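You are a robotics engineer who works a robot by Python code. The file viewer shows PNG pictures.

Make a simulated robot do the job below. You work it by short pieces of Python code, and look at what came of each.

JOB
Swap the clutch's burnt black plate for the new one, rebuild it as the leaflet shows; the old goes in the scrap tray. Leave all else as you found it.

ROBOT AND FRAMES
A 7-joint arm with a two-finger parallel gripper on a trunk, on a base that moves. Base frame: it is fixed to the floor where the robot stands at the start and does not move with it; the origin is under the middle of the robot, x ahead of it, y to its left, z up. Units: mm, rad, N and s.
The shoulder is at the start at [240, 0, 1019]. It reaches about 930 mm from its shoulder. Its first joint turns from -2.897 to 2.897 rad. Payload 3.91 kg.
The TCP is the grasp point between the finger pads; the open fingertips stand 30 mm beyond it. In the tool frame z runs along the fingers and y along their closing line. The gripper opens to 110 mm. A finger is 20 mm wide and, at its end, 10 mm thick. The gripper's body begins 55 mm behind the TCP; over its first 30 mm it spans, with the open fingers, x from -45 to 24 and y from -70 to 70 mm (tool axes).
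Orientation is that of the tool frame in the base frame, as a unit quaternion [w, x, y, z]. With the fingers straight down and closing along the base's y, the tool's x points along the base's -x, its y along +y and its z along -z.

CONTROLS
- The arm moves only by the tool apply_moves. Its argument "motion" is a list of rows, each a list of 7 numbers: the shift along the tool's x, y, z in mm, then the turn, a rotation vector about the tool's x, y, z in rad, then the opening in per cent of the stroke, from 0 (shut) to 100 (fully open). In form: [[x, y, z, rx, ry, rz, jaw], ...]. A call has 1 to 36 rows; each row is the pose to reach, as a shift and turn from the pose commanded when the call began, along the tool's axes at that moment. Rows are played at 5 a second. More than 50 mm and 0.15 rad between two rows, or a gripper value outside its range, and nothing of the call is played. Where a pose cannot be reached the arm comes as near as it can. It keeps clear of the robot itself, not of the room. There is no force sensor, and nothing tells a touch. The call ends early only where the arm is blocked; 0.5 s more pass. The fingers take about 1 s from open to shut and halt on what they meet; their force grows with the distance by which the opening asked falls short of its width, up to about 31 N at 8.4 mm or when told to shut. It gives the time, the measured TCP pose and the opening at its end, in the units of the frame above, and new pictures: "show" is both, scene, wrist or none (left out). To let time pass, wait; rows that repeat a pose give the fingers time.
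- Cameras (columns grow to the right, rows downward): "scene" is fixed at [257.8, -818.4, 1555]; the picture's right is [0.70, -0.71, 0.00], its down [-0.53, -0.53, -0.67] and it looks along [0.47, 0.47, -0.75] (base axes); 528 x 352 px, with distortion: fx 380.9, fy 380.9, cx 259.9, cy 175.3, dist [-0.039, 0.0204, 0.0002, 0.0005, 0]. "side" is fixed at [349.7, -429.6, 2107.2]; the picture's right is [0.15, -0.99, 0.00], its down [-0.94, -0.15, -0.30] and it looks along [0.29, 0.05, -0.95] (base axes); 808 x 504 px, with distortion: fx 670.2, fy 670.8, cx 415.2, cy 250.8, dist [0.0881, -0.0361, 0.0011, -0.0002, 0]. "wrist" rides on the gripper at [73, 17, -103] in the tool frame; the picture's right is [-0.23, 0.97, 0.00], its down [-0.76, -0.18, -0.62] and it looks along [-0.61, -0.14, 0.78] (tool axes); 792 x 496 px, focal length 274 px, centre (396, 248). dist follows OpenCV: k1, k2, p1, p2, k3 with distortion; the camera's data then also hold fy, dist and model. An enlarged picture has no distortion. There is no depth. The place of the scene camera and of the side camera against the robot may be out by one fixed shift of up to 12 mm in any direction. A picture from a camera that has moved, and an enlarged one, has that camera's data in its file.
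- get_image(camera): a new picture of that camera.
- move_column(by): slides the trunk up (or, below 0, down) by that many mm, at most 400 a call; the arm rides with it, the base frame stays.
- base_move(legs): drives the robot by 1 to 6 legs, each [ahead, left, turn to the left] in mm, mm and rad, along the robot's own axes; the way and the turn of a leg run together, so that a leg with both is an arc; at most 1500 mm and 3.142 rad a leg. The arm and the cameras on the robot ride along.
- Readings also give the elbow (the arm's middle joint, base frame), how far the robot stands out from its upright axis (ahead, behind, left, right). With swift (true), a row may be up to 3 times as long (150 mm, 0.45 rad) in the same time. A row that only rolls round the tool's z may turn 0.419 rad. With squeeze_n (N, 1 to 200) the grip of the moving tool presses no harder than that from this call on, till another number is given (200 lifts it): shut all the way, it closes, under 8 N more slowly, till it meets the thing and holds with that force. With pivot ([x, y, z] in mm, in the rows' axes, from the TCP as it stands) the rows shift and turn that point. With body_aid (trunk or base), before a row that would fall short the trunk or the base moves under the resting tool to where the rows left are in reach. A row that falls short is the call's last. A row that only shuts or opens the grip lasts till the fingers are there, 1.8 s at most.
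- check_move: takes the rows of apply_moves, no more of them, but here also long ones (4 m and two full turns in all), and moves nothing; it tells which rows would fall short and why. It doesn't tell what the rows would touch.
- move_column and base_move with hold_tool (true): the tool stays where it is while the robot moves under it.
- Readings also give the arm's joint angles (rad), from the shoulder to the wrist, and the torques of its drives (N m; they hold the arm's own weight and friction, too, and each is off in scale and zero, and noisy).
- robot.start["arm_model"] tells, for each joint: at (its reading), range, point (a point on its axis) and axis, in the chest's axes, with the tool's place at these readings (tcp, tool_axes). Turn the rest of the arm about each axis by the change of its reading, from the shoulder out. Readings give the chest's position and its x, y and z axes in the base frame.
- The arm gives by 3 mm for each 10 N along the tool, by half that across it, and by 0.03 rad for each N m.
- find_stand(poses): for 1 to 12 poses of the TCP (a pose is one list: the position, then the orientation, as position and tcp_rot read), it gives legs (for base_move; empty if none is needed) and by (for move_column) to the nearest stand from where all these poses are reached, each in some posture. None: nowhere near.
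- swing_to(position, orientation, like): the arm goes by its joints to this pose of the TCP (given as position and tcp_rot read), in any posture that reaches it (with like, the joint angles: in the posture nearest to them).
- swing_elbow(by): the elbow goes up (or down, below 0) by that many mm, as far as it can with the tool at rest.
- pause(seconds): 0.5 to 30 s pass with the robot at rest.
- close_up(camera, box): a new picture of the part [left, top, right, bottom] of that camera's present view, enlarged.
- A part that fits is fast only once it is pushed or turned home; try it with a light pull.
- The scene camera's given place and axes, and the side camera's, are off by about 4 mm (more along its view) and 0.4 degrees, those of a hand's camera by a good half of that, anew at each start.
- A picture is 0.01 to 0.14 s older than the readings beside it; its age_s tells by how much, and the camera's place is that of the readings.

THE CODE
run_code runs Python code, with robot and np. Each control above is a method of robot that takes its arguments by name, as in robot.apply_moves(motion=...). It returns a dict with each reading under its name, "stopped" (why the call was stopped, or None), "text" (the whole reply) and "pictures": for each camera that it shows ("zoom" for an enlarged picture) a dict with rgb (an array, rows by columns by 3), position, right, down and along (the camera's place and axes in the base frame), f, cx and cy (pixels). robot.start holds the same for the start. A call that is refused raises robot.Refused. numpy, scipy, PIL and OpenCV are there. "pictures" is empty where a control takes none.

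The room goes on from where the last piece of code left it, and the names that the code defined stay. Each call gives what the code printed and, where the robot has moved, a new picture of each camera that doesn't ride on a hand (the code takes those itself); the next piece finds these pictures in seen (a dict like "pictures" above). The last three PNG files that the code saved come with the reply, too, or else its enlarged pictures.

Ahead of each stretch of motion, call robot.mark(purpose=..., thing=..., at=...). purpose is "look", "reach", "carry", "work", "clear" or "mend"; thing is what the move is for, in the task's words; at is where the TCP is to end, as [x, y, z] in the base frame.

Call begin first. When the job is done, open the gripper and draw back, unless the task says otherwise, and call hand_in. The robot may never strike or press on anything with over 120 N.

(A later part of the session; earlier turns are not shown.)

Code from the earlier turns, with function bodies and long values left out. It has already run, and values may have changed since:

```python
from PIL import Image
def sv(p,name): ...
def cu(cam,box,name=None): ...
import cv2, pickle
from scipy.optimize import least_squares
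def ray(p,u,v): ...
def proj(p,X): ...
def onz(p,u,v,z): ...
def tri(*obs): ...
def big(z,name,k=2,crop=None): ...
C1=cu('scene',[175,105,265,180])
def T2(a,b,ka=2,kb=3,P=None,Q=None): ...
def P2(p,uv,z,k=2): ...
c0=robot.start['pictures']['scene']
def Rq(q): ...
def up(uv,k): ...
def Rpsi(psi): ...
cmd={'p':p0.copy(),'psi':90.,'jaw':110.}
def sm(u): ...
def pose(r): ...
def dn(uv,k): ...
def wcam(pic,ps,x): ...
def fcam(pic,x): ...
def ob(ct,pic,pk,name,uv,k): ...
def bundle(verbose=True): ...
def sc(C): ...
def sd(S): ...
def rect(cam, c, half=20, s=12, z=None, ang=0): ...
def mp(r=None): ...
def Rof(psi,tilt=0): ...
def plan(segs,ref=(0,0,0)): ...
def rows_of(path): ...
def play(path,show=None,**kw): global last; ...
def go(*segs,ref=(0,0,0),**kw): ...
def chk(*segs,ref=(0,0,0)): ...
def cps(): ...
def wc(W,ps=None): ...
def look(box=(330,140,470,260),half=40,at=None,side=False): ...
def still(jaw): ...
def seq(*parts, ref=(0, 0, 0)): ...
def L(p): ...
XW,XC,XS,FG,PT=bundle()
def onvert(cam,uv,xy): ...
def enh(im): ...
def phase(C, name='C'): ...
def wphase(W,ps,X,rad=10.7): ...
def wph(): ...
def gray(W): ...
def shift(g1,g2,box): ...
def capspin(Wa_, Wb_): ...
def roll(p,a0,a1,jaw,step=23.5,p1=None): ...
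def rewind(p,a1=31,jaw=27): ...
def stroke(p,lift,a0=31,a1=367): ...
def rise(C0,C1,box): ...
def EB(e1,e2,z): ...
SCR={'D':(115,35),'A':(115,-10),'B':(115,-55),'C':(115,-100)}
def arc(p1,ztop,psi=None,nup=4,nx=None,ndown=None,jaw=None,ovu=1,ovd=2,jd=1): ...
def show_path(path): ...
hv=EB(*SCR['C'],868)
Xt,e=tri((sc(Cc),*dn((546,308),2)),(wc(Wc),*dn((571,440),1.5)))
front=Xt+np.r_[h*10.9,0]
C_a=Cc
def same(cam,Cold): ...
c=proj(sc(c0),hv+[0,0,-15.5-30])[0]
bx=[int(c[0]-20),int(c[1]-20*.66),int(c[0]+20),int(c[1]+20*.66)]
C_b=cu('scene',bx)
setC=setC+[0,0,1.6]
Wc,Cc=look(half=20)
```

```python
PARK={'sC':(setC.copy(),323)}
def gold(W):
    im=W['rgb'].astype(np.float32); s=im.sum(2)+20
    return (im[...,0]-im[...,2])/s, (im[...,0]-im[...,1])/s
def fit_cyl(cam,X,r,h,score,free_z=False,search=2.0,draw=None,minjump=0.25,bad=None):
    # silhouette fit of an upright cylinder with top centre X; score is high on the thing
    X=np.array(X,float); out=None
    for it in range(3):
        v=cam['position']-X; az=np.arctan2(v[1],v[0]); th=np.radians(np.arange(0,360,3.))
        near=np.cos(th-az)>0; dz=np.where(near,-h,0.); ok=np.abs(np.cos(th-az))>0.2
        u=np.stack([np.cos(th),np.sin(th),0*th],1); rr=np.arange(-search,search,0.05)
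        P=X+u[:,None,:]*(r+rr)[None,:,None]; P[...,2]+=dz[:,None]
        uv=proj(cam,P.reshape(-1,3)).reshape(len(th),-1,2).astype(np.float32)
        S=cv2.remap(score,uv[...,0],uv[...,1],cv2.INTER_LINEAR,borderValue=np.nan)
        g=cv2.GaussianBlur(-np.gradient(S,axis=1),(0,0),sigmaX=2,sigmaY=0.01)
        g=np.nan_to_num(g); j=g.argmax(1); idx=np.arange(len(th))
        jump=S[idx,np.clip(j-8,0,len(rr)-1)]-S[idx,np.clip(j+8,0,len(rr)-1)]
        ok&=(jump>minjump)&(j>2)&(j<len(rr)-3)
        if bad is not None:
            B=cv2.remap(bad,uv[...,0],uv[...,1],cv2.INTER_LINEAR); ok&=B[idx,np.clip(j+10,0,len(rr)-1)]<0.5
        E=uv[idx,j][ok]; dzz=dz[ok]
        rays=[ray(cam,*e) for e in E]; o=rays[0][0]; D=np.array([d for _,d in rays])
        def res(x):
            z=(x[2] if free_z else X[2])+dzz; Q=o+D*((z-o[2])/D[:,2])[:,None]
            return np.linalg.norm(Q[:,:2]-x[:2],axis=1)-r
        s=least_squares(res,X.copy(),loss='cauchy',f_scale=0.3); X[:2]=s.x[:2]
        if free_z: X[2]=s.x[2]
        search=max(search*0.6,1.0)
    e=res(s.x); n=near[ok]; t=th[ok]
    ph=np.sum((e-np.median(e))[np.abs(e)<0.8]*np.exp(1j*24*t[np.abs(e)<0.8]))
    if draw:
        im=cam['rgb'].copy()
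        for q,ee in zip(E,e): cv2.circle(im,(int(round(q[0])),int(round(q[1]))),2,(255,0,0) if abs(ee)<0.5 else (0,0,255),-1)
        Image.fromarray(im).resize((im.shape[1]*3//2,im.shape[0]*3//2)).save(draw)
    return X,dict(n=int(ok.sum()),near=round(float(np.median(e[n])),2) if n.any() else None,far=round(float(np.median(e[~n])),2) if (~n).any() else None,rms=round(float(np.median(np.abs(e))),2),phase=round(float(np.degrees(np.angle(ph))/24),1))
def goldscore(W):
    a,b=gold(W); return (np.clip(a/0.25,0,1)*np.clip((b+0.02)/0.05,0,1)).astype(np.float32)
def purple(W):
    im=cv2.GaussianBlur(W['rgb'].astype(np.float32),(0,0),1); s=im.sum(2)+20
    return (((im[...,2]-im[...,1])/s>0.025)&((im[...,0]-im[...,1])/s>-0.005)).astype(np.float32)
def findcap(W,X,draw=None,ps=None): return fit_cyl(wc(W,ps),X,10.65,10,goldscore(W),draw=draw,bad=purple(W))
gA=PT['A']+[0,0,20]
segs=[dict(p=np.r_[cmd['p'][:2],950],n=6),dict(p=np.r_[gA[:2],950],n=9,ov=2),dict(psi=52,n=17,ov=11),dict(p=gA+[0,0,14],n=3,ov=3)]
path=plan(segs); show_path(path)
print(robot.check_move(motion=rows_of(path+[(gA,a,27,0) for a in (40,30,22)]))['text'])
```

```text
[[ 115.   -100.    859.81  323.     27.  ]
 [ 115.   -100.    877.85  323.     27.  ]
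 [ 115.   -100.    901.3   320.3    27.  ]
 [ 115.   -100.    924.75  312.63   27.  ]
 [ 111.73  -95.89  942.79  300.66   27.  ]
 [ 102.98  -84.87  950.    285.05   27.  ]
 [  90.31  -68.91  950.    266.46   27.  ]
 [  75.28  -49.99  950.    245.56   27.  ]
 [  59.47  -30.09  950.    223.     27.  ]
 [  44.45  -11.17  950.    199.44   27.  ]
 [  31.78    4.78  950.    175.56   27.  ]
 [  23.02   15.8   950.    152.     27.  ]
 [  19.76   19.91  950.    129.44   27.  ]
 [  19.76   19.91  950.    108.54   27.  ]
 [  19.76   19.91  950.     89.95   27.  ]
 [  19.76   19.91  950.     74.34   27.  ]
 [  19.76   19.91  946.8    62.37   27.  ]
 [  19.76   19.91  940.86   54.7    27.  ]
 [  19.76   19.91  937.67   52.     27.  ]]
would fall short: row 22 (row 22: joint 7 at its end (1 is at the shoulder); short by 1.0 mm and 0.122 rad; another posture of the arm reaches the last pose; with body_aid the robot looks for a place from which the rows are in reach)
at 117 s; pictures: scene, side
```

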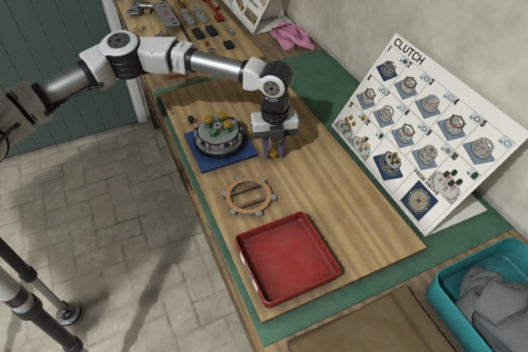

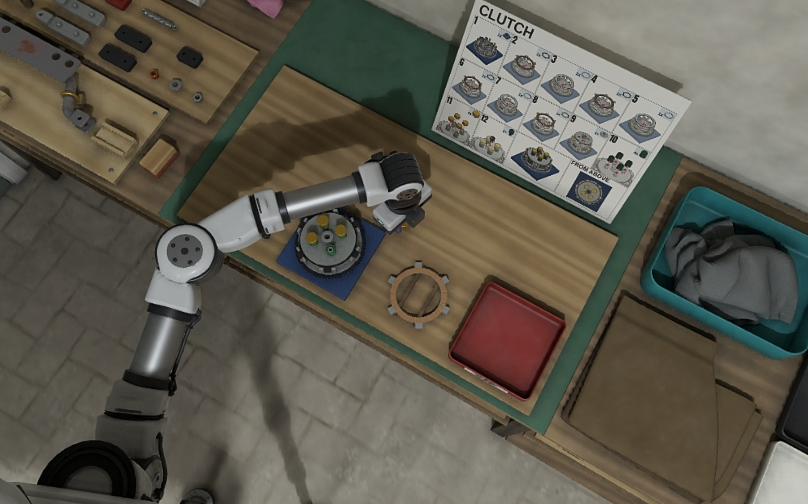

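```python
def to_screw(g,psi=52,jaw=28):
    n=int(np.ceil(abs(cmd['psi']-psi)*1.5/24))
    segs=[dict(p=np.r_[cmd['p'][:2],950],n=6),dict(p=np.r_[g[:2],950],n=max(n-4,8),ov=2),dict(psi=psi,n=n,ov=max(n-4,8)+2),dict(p=g+[0,0,14],n=3,ov=3)]
    return plan(segs)
robot.mark(purpose='reach',thing='gold thumb screw (far one)',at=L(gA))
r=play(to_screw(gA),swift=True)
Wc,Cc=look(half=25)
X,info=findcap(Wc,PT['A'],draw='c.png'); print(X,X-PT['A'],info)
```

```text
t 121.7 n 19 cmd [ 741.88 -190.93  937.67] 52.0 0.0 meas-cmd [ 0.52  1.13 -0.37] rot mrad [1.3  3.78 1.39] w 27.2 tq [-0.27, 21.98, -10.01, -1.21, -0.04, 0.12, -0.04] 
[ 742.16 -191.22  903.67] [ 0.28 -0.29  0.  ] {'n': 106, 'near': 0.05, 'far': 0.0, 'rms': 0.13, 'phase': 1.7}
at 122 s; pictures: scene, side, a.png, b.png, c.png
```

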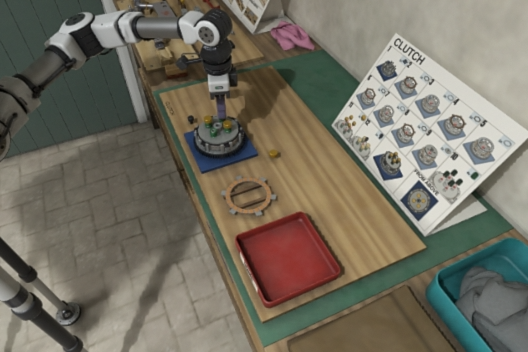

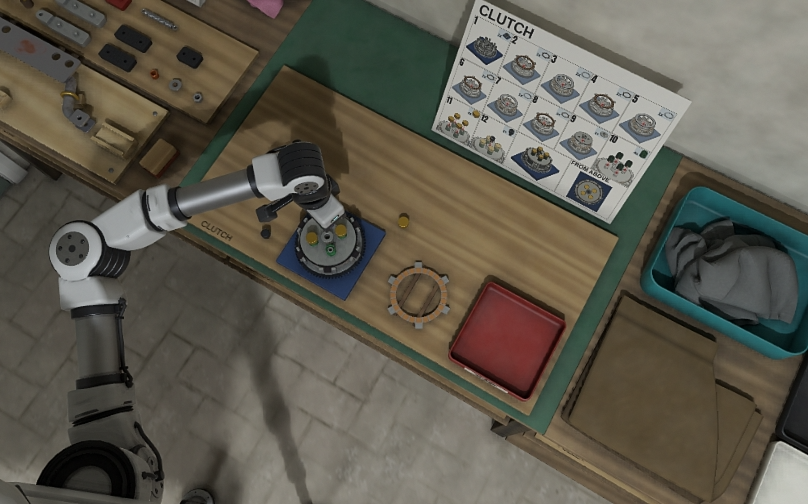

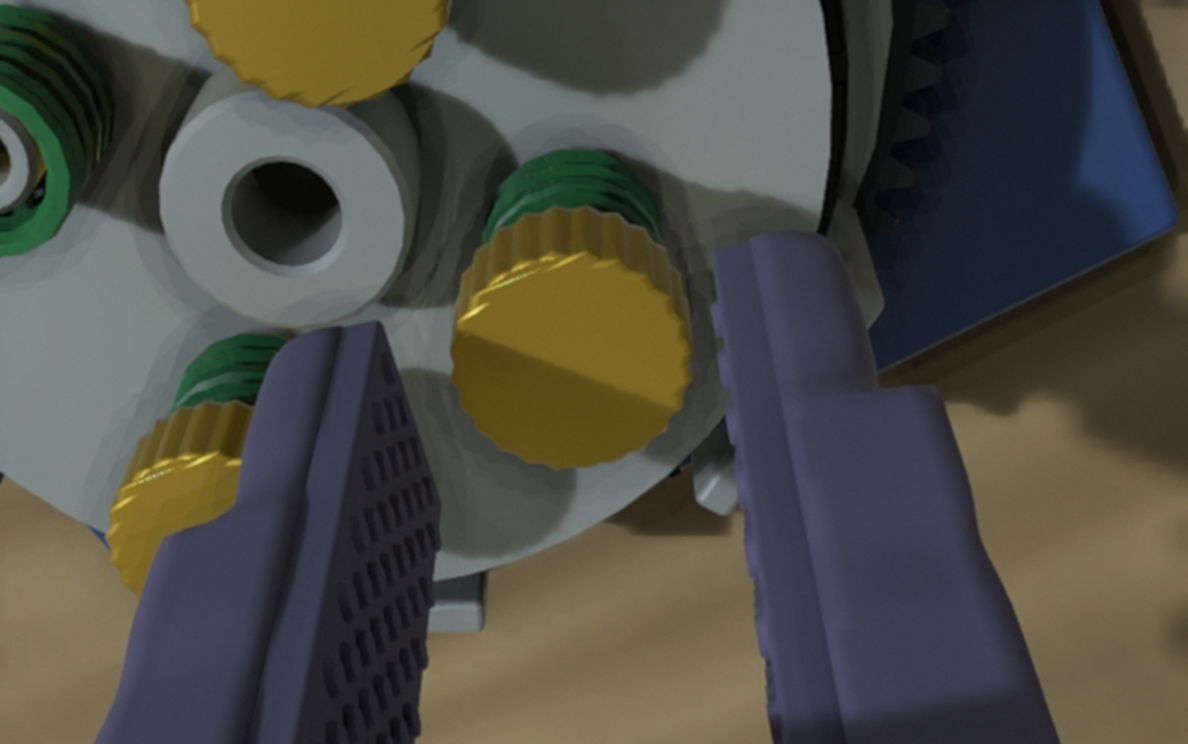

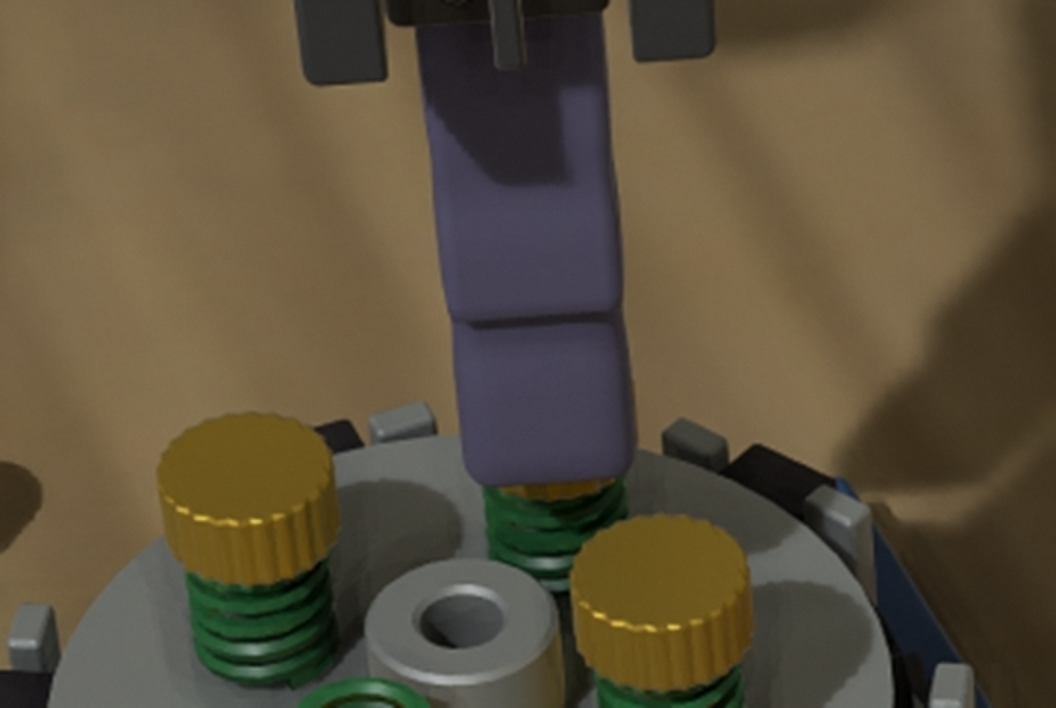

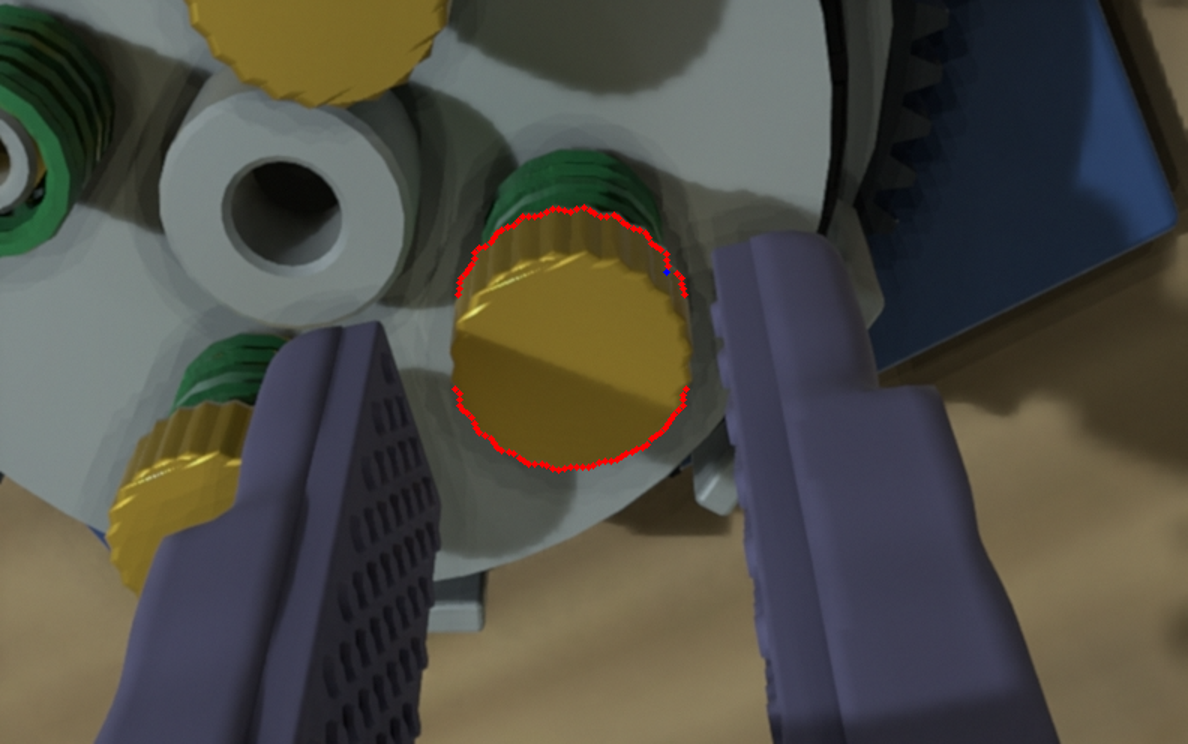

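```python
gA=np.r_[X[:2],PT['A'][2]+20.3]; ph0=info['phase']
robot.mark(purpose='reach',thing='gold thumb screw (far one)',at=L(gA))
r=play(seq([dict(p=gA,n=3)],0))
def capphase():
    W=cu('wrist',[330,140,470,260]); X,info=findcap(W,cmd['p']+[0,0,-20.3]); return info['phase'],X-cmd['p'],info['n']
print(capphase())
def slow(p,steps):
    a=cmd['psi']+np.cumsum(steps); return play([(p,float(x),0,0) for x in a])
robot.mark(purpose='work',thing='gold thumb screw (far one)',at=L(gA))
r=slow(gA,[1.0,1.0]+[0.2]*28); print(capphase())
```

```text
t 123.7 n 4 cmd [ 742.16 -191.22  923.97] 52.0 0.0 meas-cmd [0.04 1.42 1.23] rot mrad [1.3  3.78 1.39] w 20.4 tq [-0.88, 22.16, -10.28, -1.06, -0.04, 0.21, -0.02] 
(2.2, array([  0.27,  -0.59, -20.3 ]), 84)
t 129.8 n 30 cmd [ 742.16 -191.22  923.97] 59.6 0 meas-cmd [0.24 1.12 1.13] rot mrad [  0.    0.  -14.2] w 20.3 tq [-1.07, 22.54, -10.31, -0.83, -0.12, 0.2, -0.36] 
(4.7, array([  0.08,  -0.33, -20.3 ]), 82)
at 130 s; pictures: scene, side, 204_zoom.png, 206_zoom.png
```

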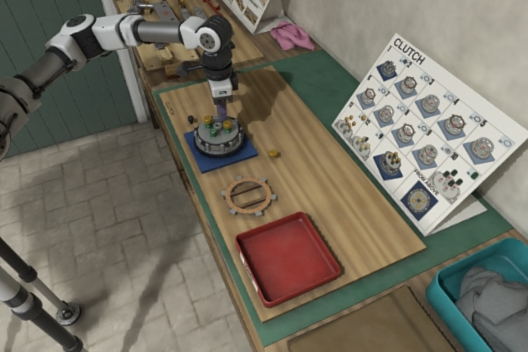

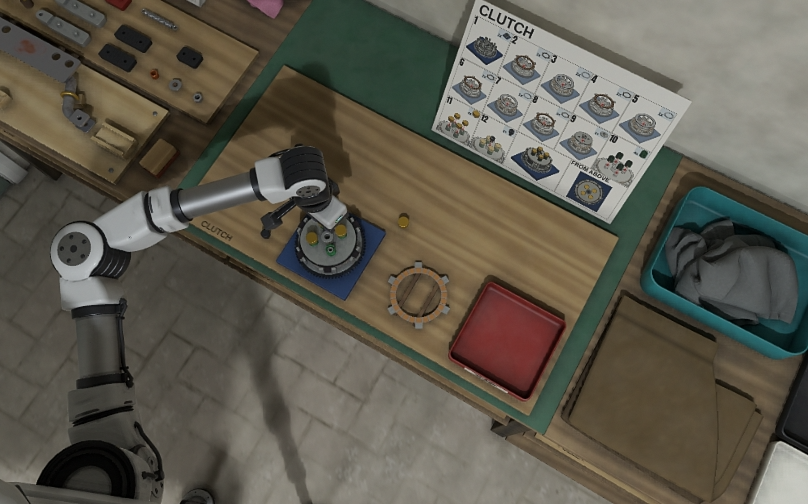

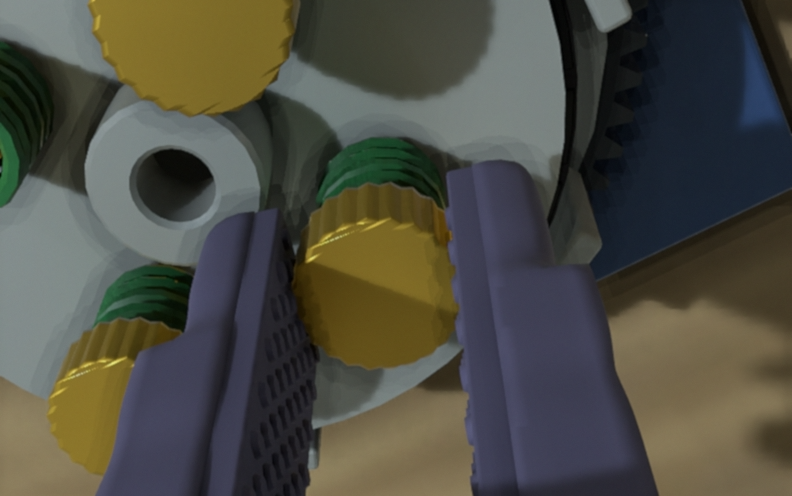

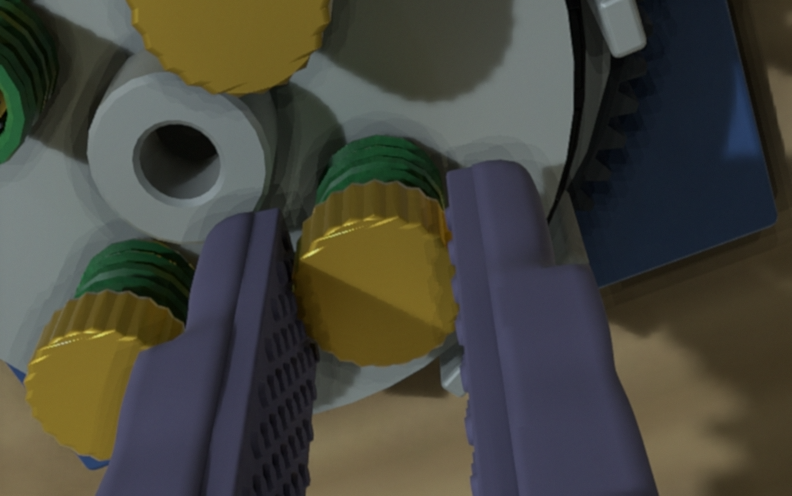

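```python
def wrap15(x): return (x+7.5)%15-7.5
ST={'psi0':52.,'ph0':2.2,'slip':5.1,'turn':2.5}
def creep(p,rate,n=25,back=0.):
    a0=cmd['psi']; steps=([-back] if back else [])+[rate*0.2]*n
    r=slow(p,steps); ph=capphase()[0]
    slip_m=cmd['psi']-ST['psi0']-(ph-ST['ph0'])
    slip=ST['slip']-back+wrap15(slip_m-(ST['slip']-back)); turn=cmd['psi']-ST['psi0']-slip
    got=(turn-ST['turn'])/(n*0.2); ds=slip-(ST['slip']-back); ST.update(slip=slip,turn=turn)
    print('   turn %.1f slip %.1f rate asked %.2f got %.2f'%(turn,slip,rate,got)); return got,ds
robot.mark(purpose='work',thing='gold thumb screw (far one)',at=L(gA))
got,ds=creep(gA,0.6,n=30)
got,ds=creep(gA,max(0.5,got*1.5),n=30)
```

```text
t 135.9 n 30 cmd [ 742.16 -191.22  923.97] 63.2 0 meas-cmd [0.14 1.12 1.13] rot mrad [  4.82   2.96 -10.57] w 20.4 tq [-0.66, 22.7, -10.09, -1.2, -0.06, 0.31, -0.32] 
   turn 4.1 slip 7.1 rate asked 0.60 got 0.27
t 142.0 n 30 cmd [ 742.16 -191.22  923.97] 66.2 0 meas-cmd [0.04 1.32 1.13] rot mrad [-1.96  0.41 -9.59] w 20.3 tq [-1.3, 21.74, -10.47, -1.09, -0.15, 0.18, -0.31] 
   turn 5.7 slip 8.5 rate asked 0.50 got 0.27
at 142 s; pictures: scene, side, 209_zoom.png, 211_zoom.png
```

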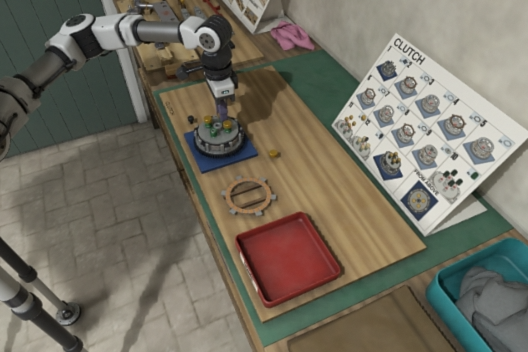

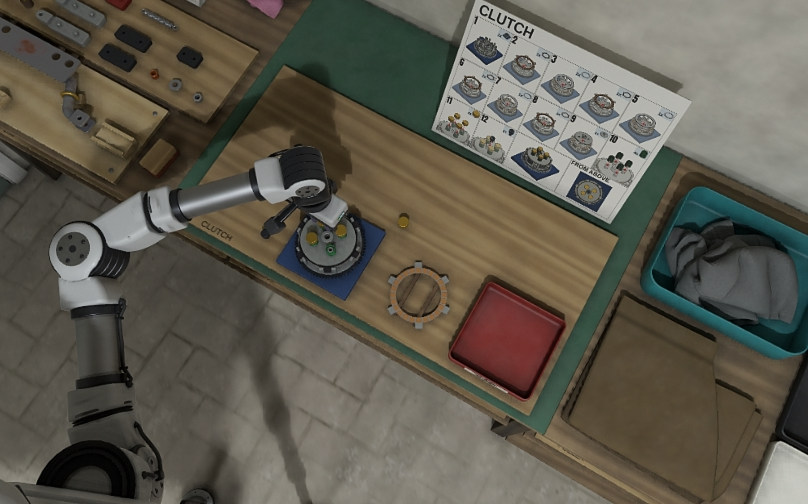

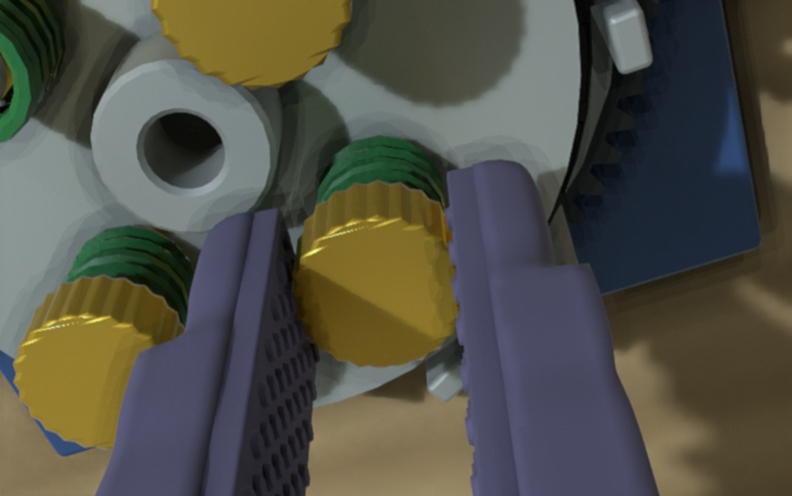

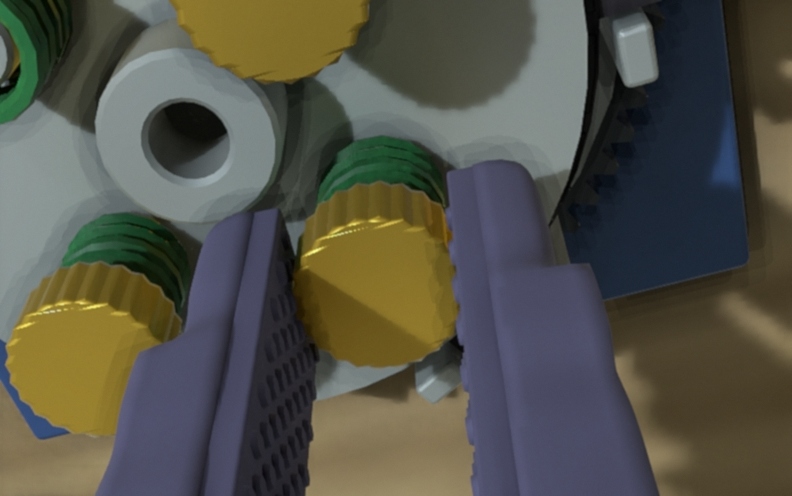

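```python
robot.mark(purpose='work',thing='gold thumb screw (far one)',at=L(gA))
r=play(roll(gA,cmd['psi'],367,0))
print(capphase())
Wc,Cc=look(half=18)
```

```text
t 145.4 n 14 cmd [ 742.16 -191.22  923.97] 367.0 0 meas-cmd [-0.16  1.92  1.43] rot mrad [-4.15 -1.67  3.81] w 20.2 tq [1.24, 21.39, -10.03, -2.19, -0.81, 0.02, -0.05] 
(-5.0, array([ -0.14,  -1.37, -20.3 ]), 80)
at 145 s; pictures: scene, side, a.png, b.png
```

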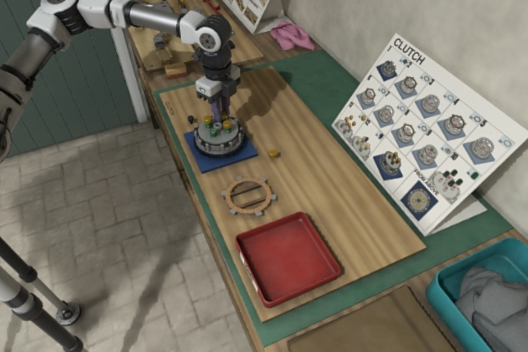

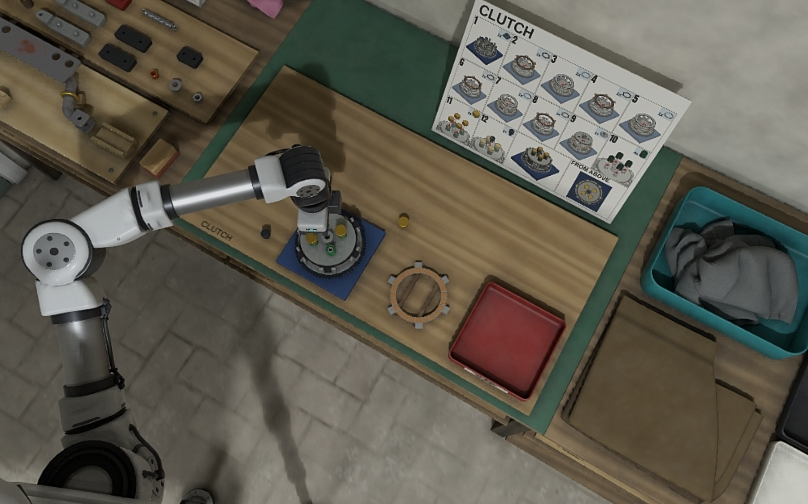

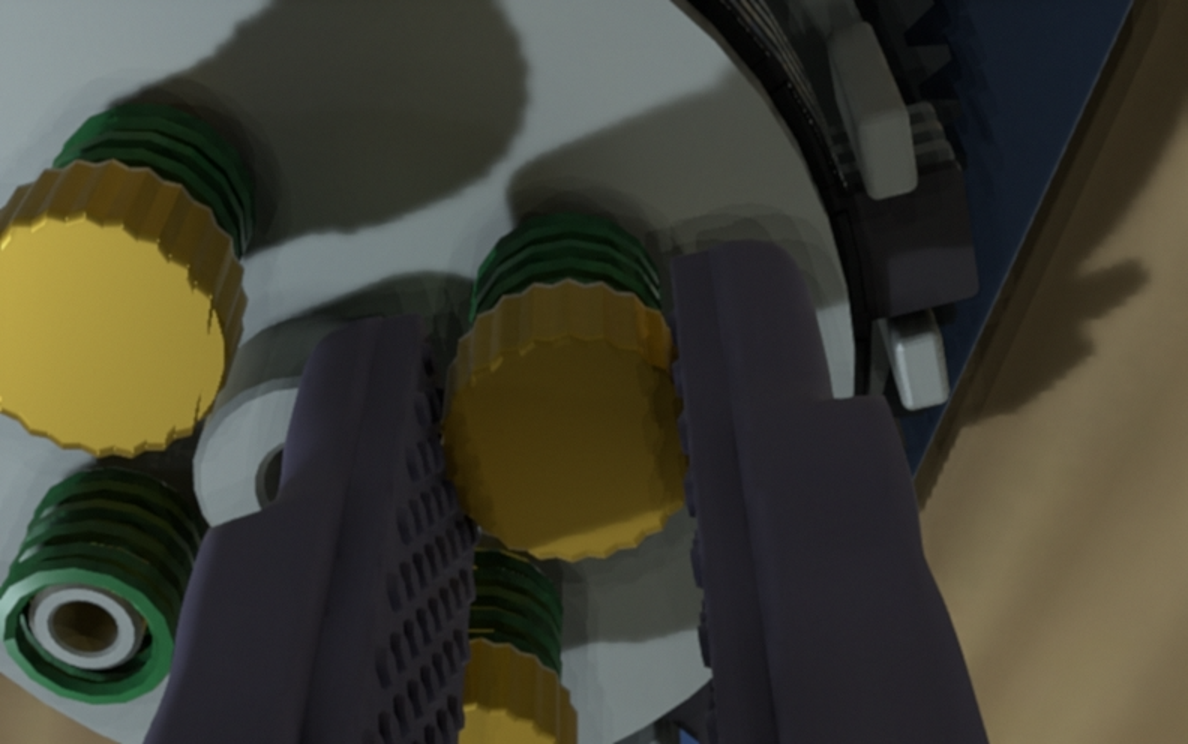

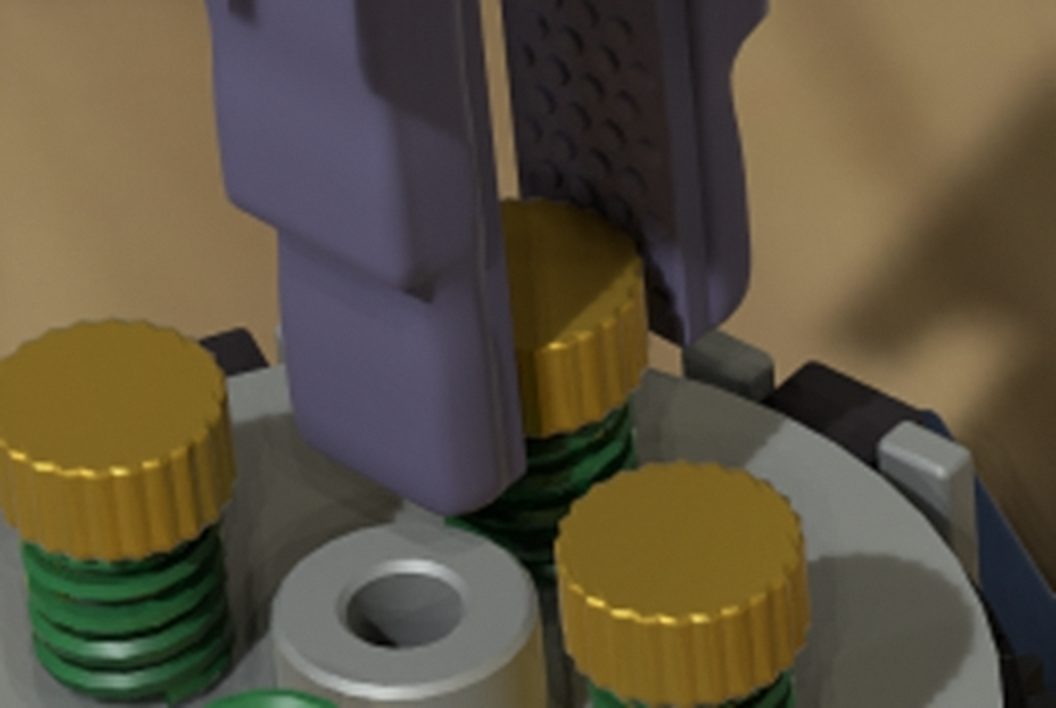

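```python
def caprise(name,guess=0.,C=None,draw=None):
    X0=PT[name]
    if C is None:
        c=proj(sc(c0),X0)[0]; C=cu('scene',[int(c[0]-15),int(c[1]-9),int(c[0]+15),int(c[1]+11)])
    cam=sc(C); X,info=fit_cyl(cam,X0+[0,0,guess],10.65,10,goldscore(C),bad=purple(C),draw=draw)
    return round(float(onvert(cam,proj(cam,X)[0],X0)[2]-X0[2]),2),info['n'],info['rms']
print([caprise(n,C=C1) for n in 'ABCD'])
print([caprise(n) for n in 'BD'],caprise('A',0.5,draw='a.png'))
```

```text
[(0.58, 61, 0.18), (0.3, 83, 0.28), (0.74, 79, 0.23), (0.39, 57, 0.21)]
[(0.38, 104, 0.14), (0.44, 104, 0.13)] (0.89, 58, 0.18)
at 145 s; pictures: a.png
```

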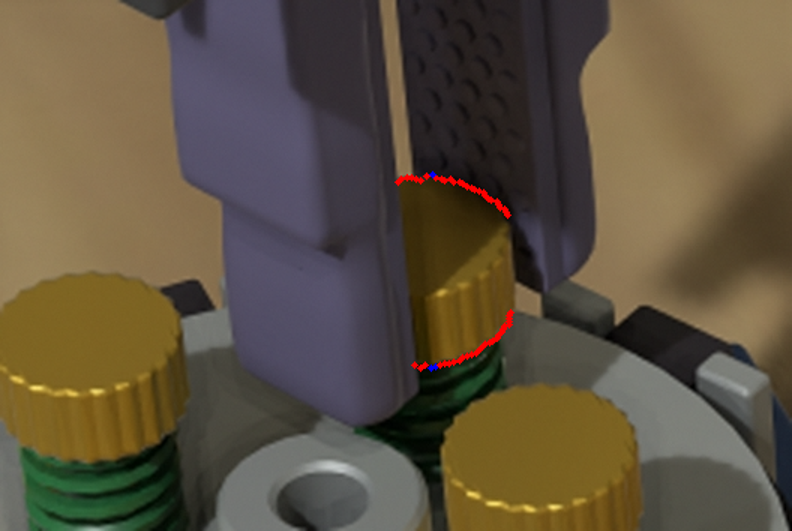

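```python
def unscrew(name,g,h0,label,a0=33,a1=368,maxk=6):
    # g: grip pose at rise 0; h0: present rise
    h=h0; prev=caprise(name,h+0.4)[0]
    for k in range(maxk):
        q=g+[0,0,h]
        robot.mark(purpose='work',thing=label,at=L(q+[0,0,2.7]))
        play(rewind(q,a0)+stroke(q,2.7,a0,a1))
        m=caprise(name,prev+1.5); print('   stroke',k+1,m,'step',round(m[0]-prev,2))
        if m[0]-prev>1.7: return True
        h+=0.98; prev=m[0]
    return False
gA[:2]+=[0,-0.3]
print(unscrew('A',gA,0.4,'gold thumb screw (far one)'))
Wc,Cc=look(half=18)
```

```text
t 153.8 n 35 cmd [ 742.16 -191.52  927.07] 368.0 0 meas-cmd [ 0.24  0.12 -3.17] rot mrad [-0.39  5.64 -2.35] w 20.1 tq [-0.46, 24.25, -12.03, -4.96, -0.01, -0.24, -0.05] 
   stroke 1 (1.76, 53, 0.2) step 0.9
t 162.7 n 36 cmd [ 742.16 -191.52  928.05] 368.0 0 meas-cmd [-1.76  1.52 -1.25] rot mrad [-2.82 -0.2   0.47] w 20.2 tq [-0.59, 23.96, -12.14, -4.86, 0.0, 0.03, 0.02] 
   stroke 2 (2.64, 53, 0.19) step 0.88
t 171.7 n 36 cmd [ 742.16 -191.52  929.03] 368.0 0 meas-cmd [-0.96  1.72 -1.33] rot mrad [-3.02  2.62  0.47] w 20.4 tq [-0.58, 24.25, -12.4, -3.94, -0.07, -0.24, -0.03] 
   stroke 3 (3.61, 42, 0.16) step 0.97
t 180.6 n 36 cmd [ 742.16 -191.52  930.01] 368.0 0 meas-cmd [ 0.44 -0.58  0.89] rot mrad [-2.62 -3.02  0.47] w 20.7 tq [-1.3, 20.61, -9.54, -2.91, -0.14, 0.14, 0.03] 
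   stroke 4 (6.11, 42, 0.18) step 2.5
True
at 181 s; pictures: scene, side, a.png, b.png
```

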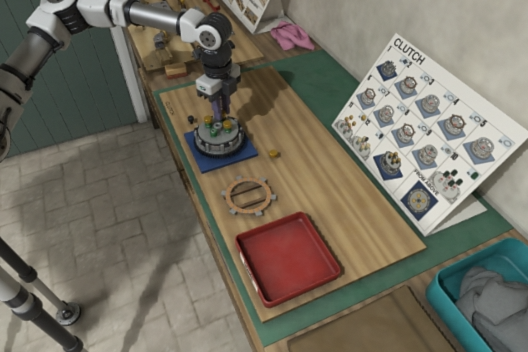

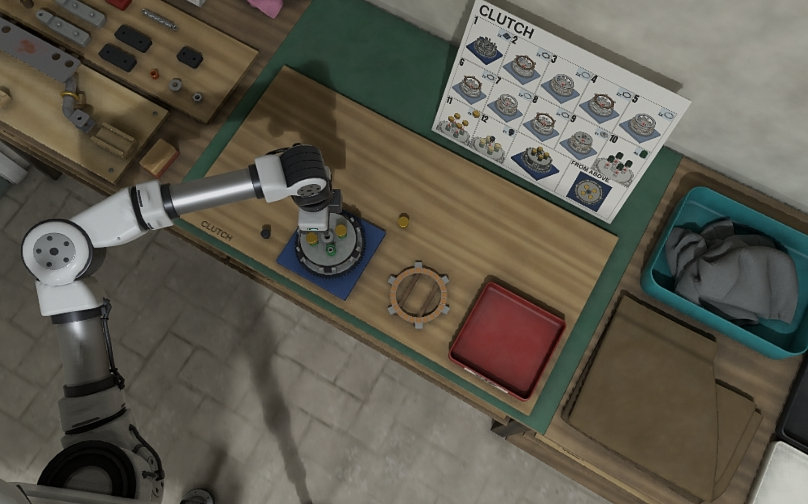

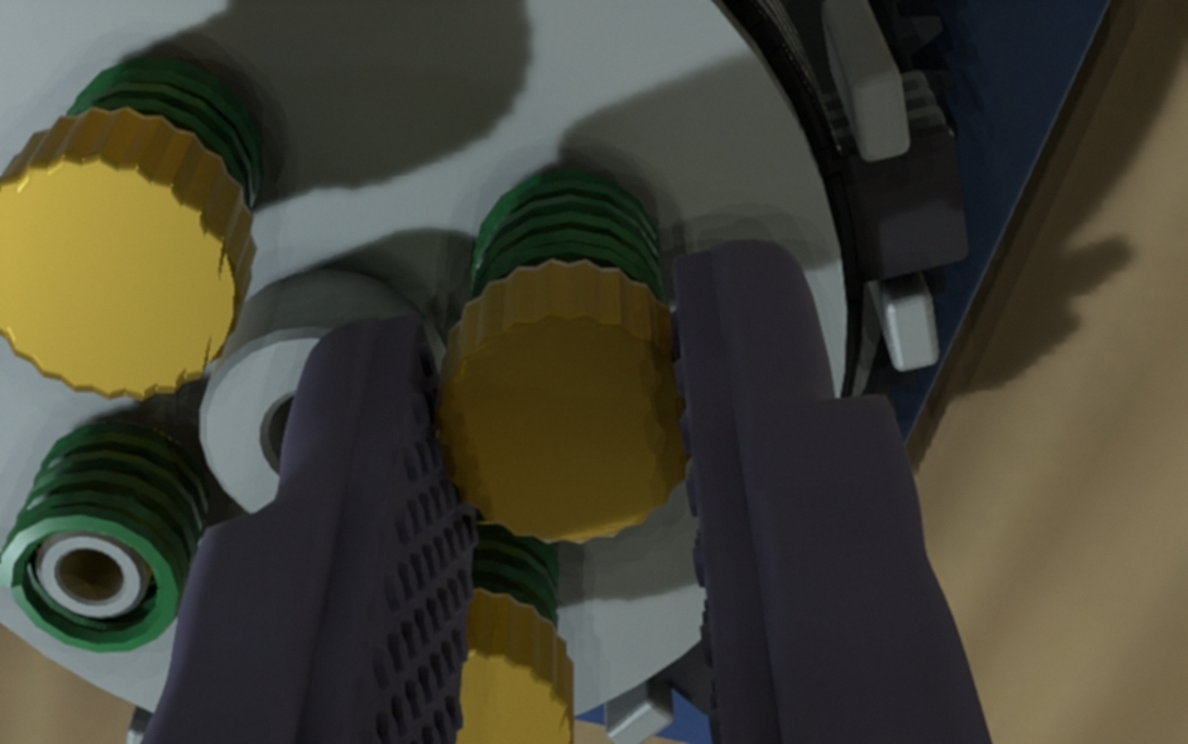

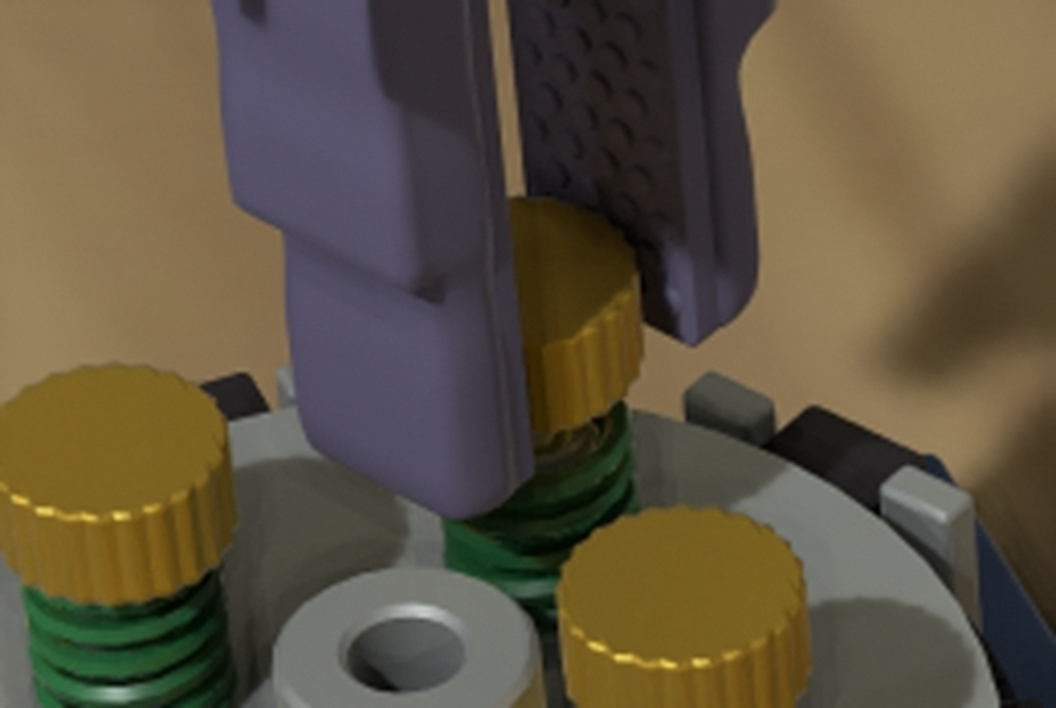

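```python
def captop():
    # screw in the hand: its top from the wrist and scene cameras together
    X0=cmd['p']+[0,0,-20.7]; W=cu('wrist',[330,140,470,260]); c=proj(sc(c0),X0)[0]; C=cu('scene',[int(c[0]-17),int(c[1]-10),int(c[0]+17),int(c[1]+12)])
    Xw,i1=findcap(W,X0); Xs,i2=fit_cyl(sc(C),X0,10.65,10,goldscore(C),bad=purple(C),draw='c.png')
    X,e=tri((wc(W),*proj(wc(W),Xw)[0]),(sc(C),*proj(sc(C),Xs)[0])); print('   top',X,e,'in hand',X-cmd['p'],i1['n'],i2['n'],i2['rms']); return X,W,C
def park_screw(name,label,z=852.2):
    p=EB(*SCR[name],z)
    robot.mark(purpose='carry',thing=label,at=L(p))
    segs=arc(p+[0,0,3],958,psi=323,nx=8,ovd=3)+[dict(p=p,n=2,ov=1)]
    play(plan(segs)); return captop()
X,W,C=park_screw('A','gold thumb screw (far one)'); big(W,'a.png',1.5); big(C,'b.png',2)
```

```text
t 184.2 n 16 cmd [ 820.39 -252.59  852.2 ] 323.0 0.0 meas-cmd [-0.29  1.19  0.8 ] rot mrad [ 0.89 -1.79  2.27] w 20.7 tq [-0.96, 25.98, -9.38, -1.72, -0.14, 0.23, 0.04] 
   top [ 821.61 -254.    831.  ] [2.19, 2.19] in hand [  1.23  -1.41 -21.2 ] 55 28 0.13
at 184 s; pictures: scene, side, c.png, a.png, b.png
```

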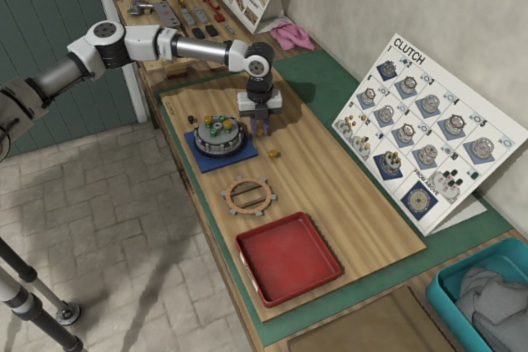

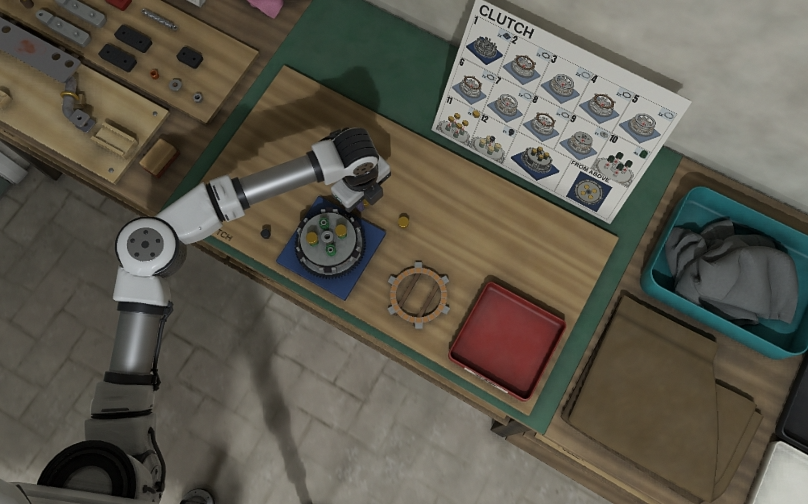

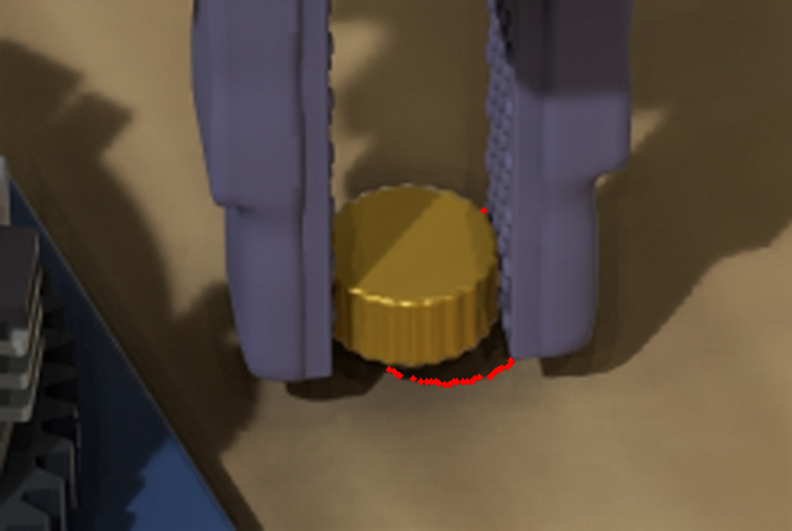

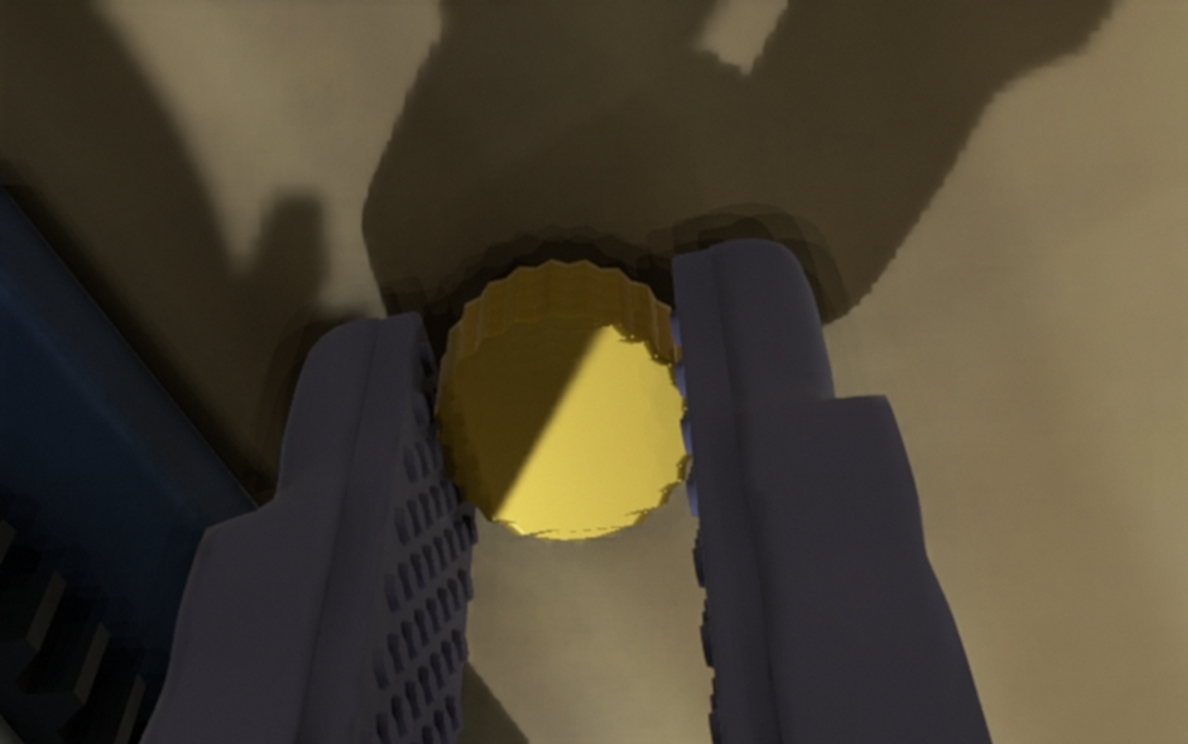

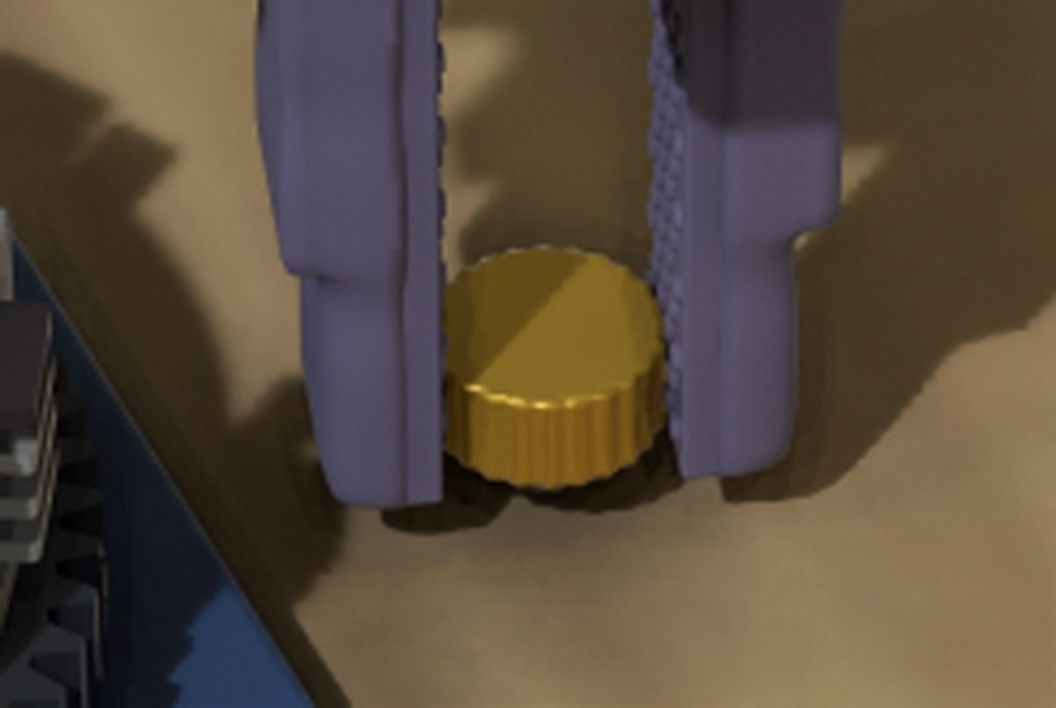

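```python
X,e=tri((sc(C),*dn((546,325.5),2)),(wc(W),*dn((567,429),1.5))); print(X,e,X-cmd['p'])
def goldscore2(W):
    im=cv2.GaussianBlur(W['rgb'].astype(np.float32),(0,0),0.6); s=im.sum(2)+45
    a=(im[...,0]-im[...,2])/s
    return np.clip((a-0.15)/0.13,0,1).astype(np.float32)
Image.fromarray((np.hstack([cv2.resize(goldscore2(C),(792,496)),goldscore2(W)])*255).astype(np.uint8)).save('a.png')
Xs,i2=fit_cyl(sc(C),X,10.65,10,goldscore2(C),bad=purple(C),draw='c.png',search=1.5); Xw,i1=fit_cyl(wc(W),X,10.65,10,goldscore2(W),bad=purple(W),search=1.5,draw='b.png')
print(tri((wc(W),*proj(wc(W),Xw)[0]),(sc(C),*proj(sc(C),Xs)[0])),i1,i2)
r=robot.get_image(camera='scene')
```

```text
[ 821.31 -251.53  832.35] [0.04, 0.04] [  0.93   1.06 -19.85]
(array([ 820.85, -251.77,  832.44]), [0.05, 0.05]) {'n': 96, 'near': -0.07, 'far': -0.0, 'rms': 0.1, 'phase': 2.3} {'n': 87, 'near': -0.21, 'far': -0.02, 'rms': 0.27, 'phase': 3.3}
at 184 s; pictures: a.png, c.png, b.png
```

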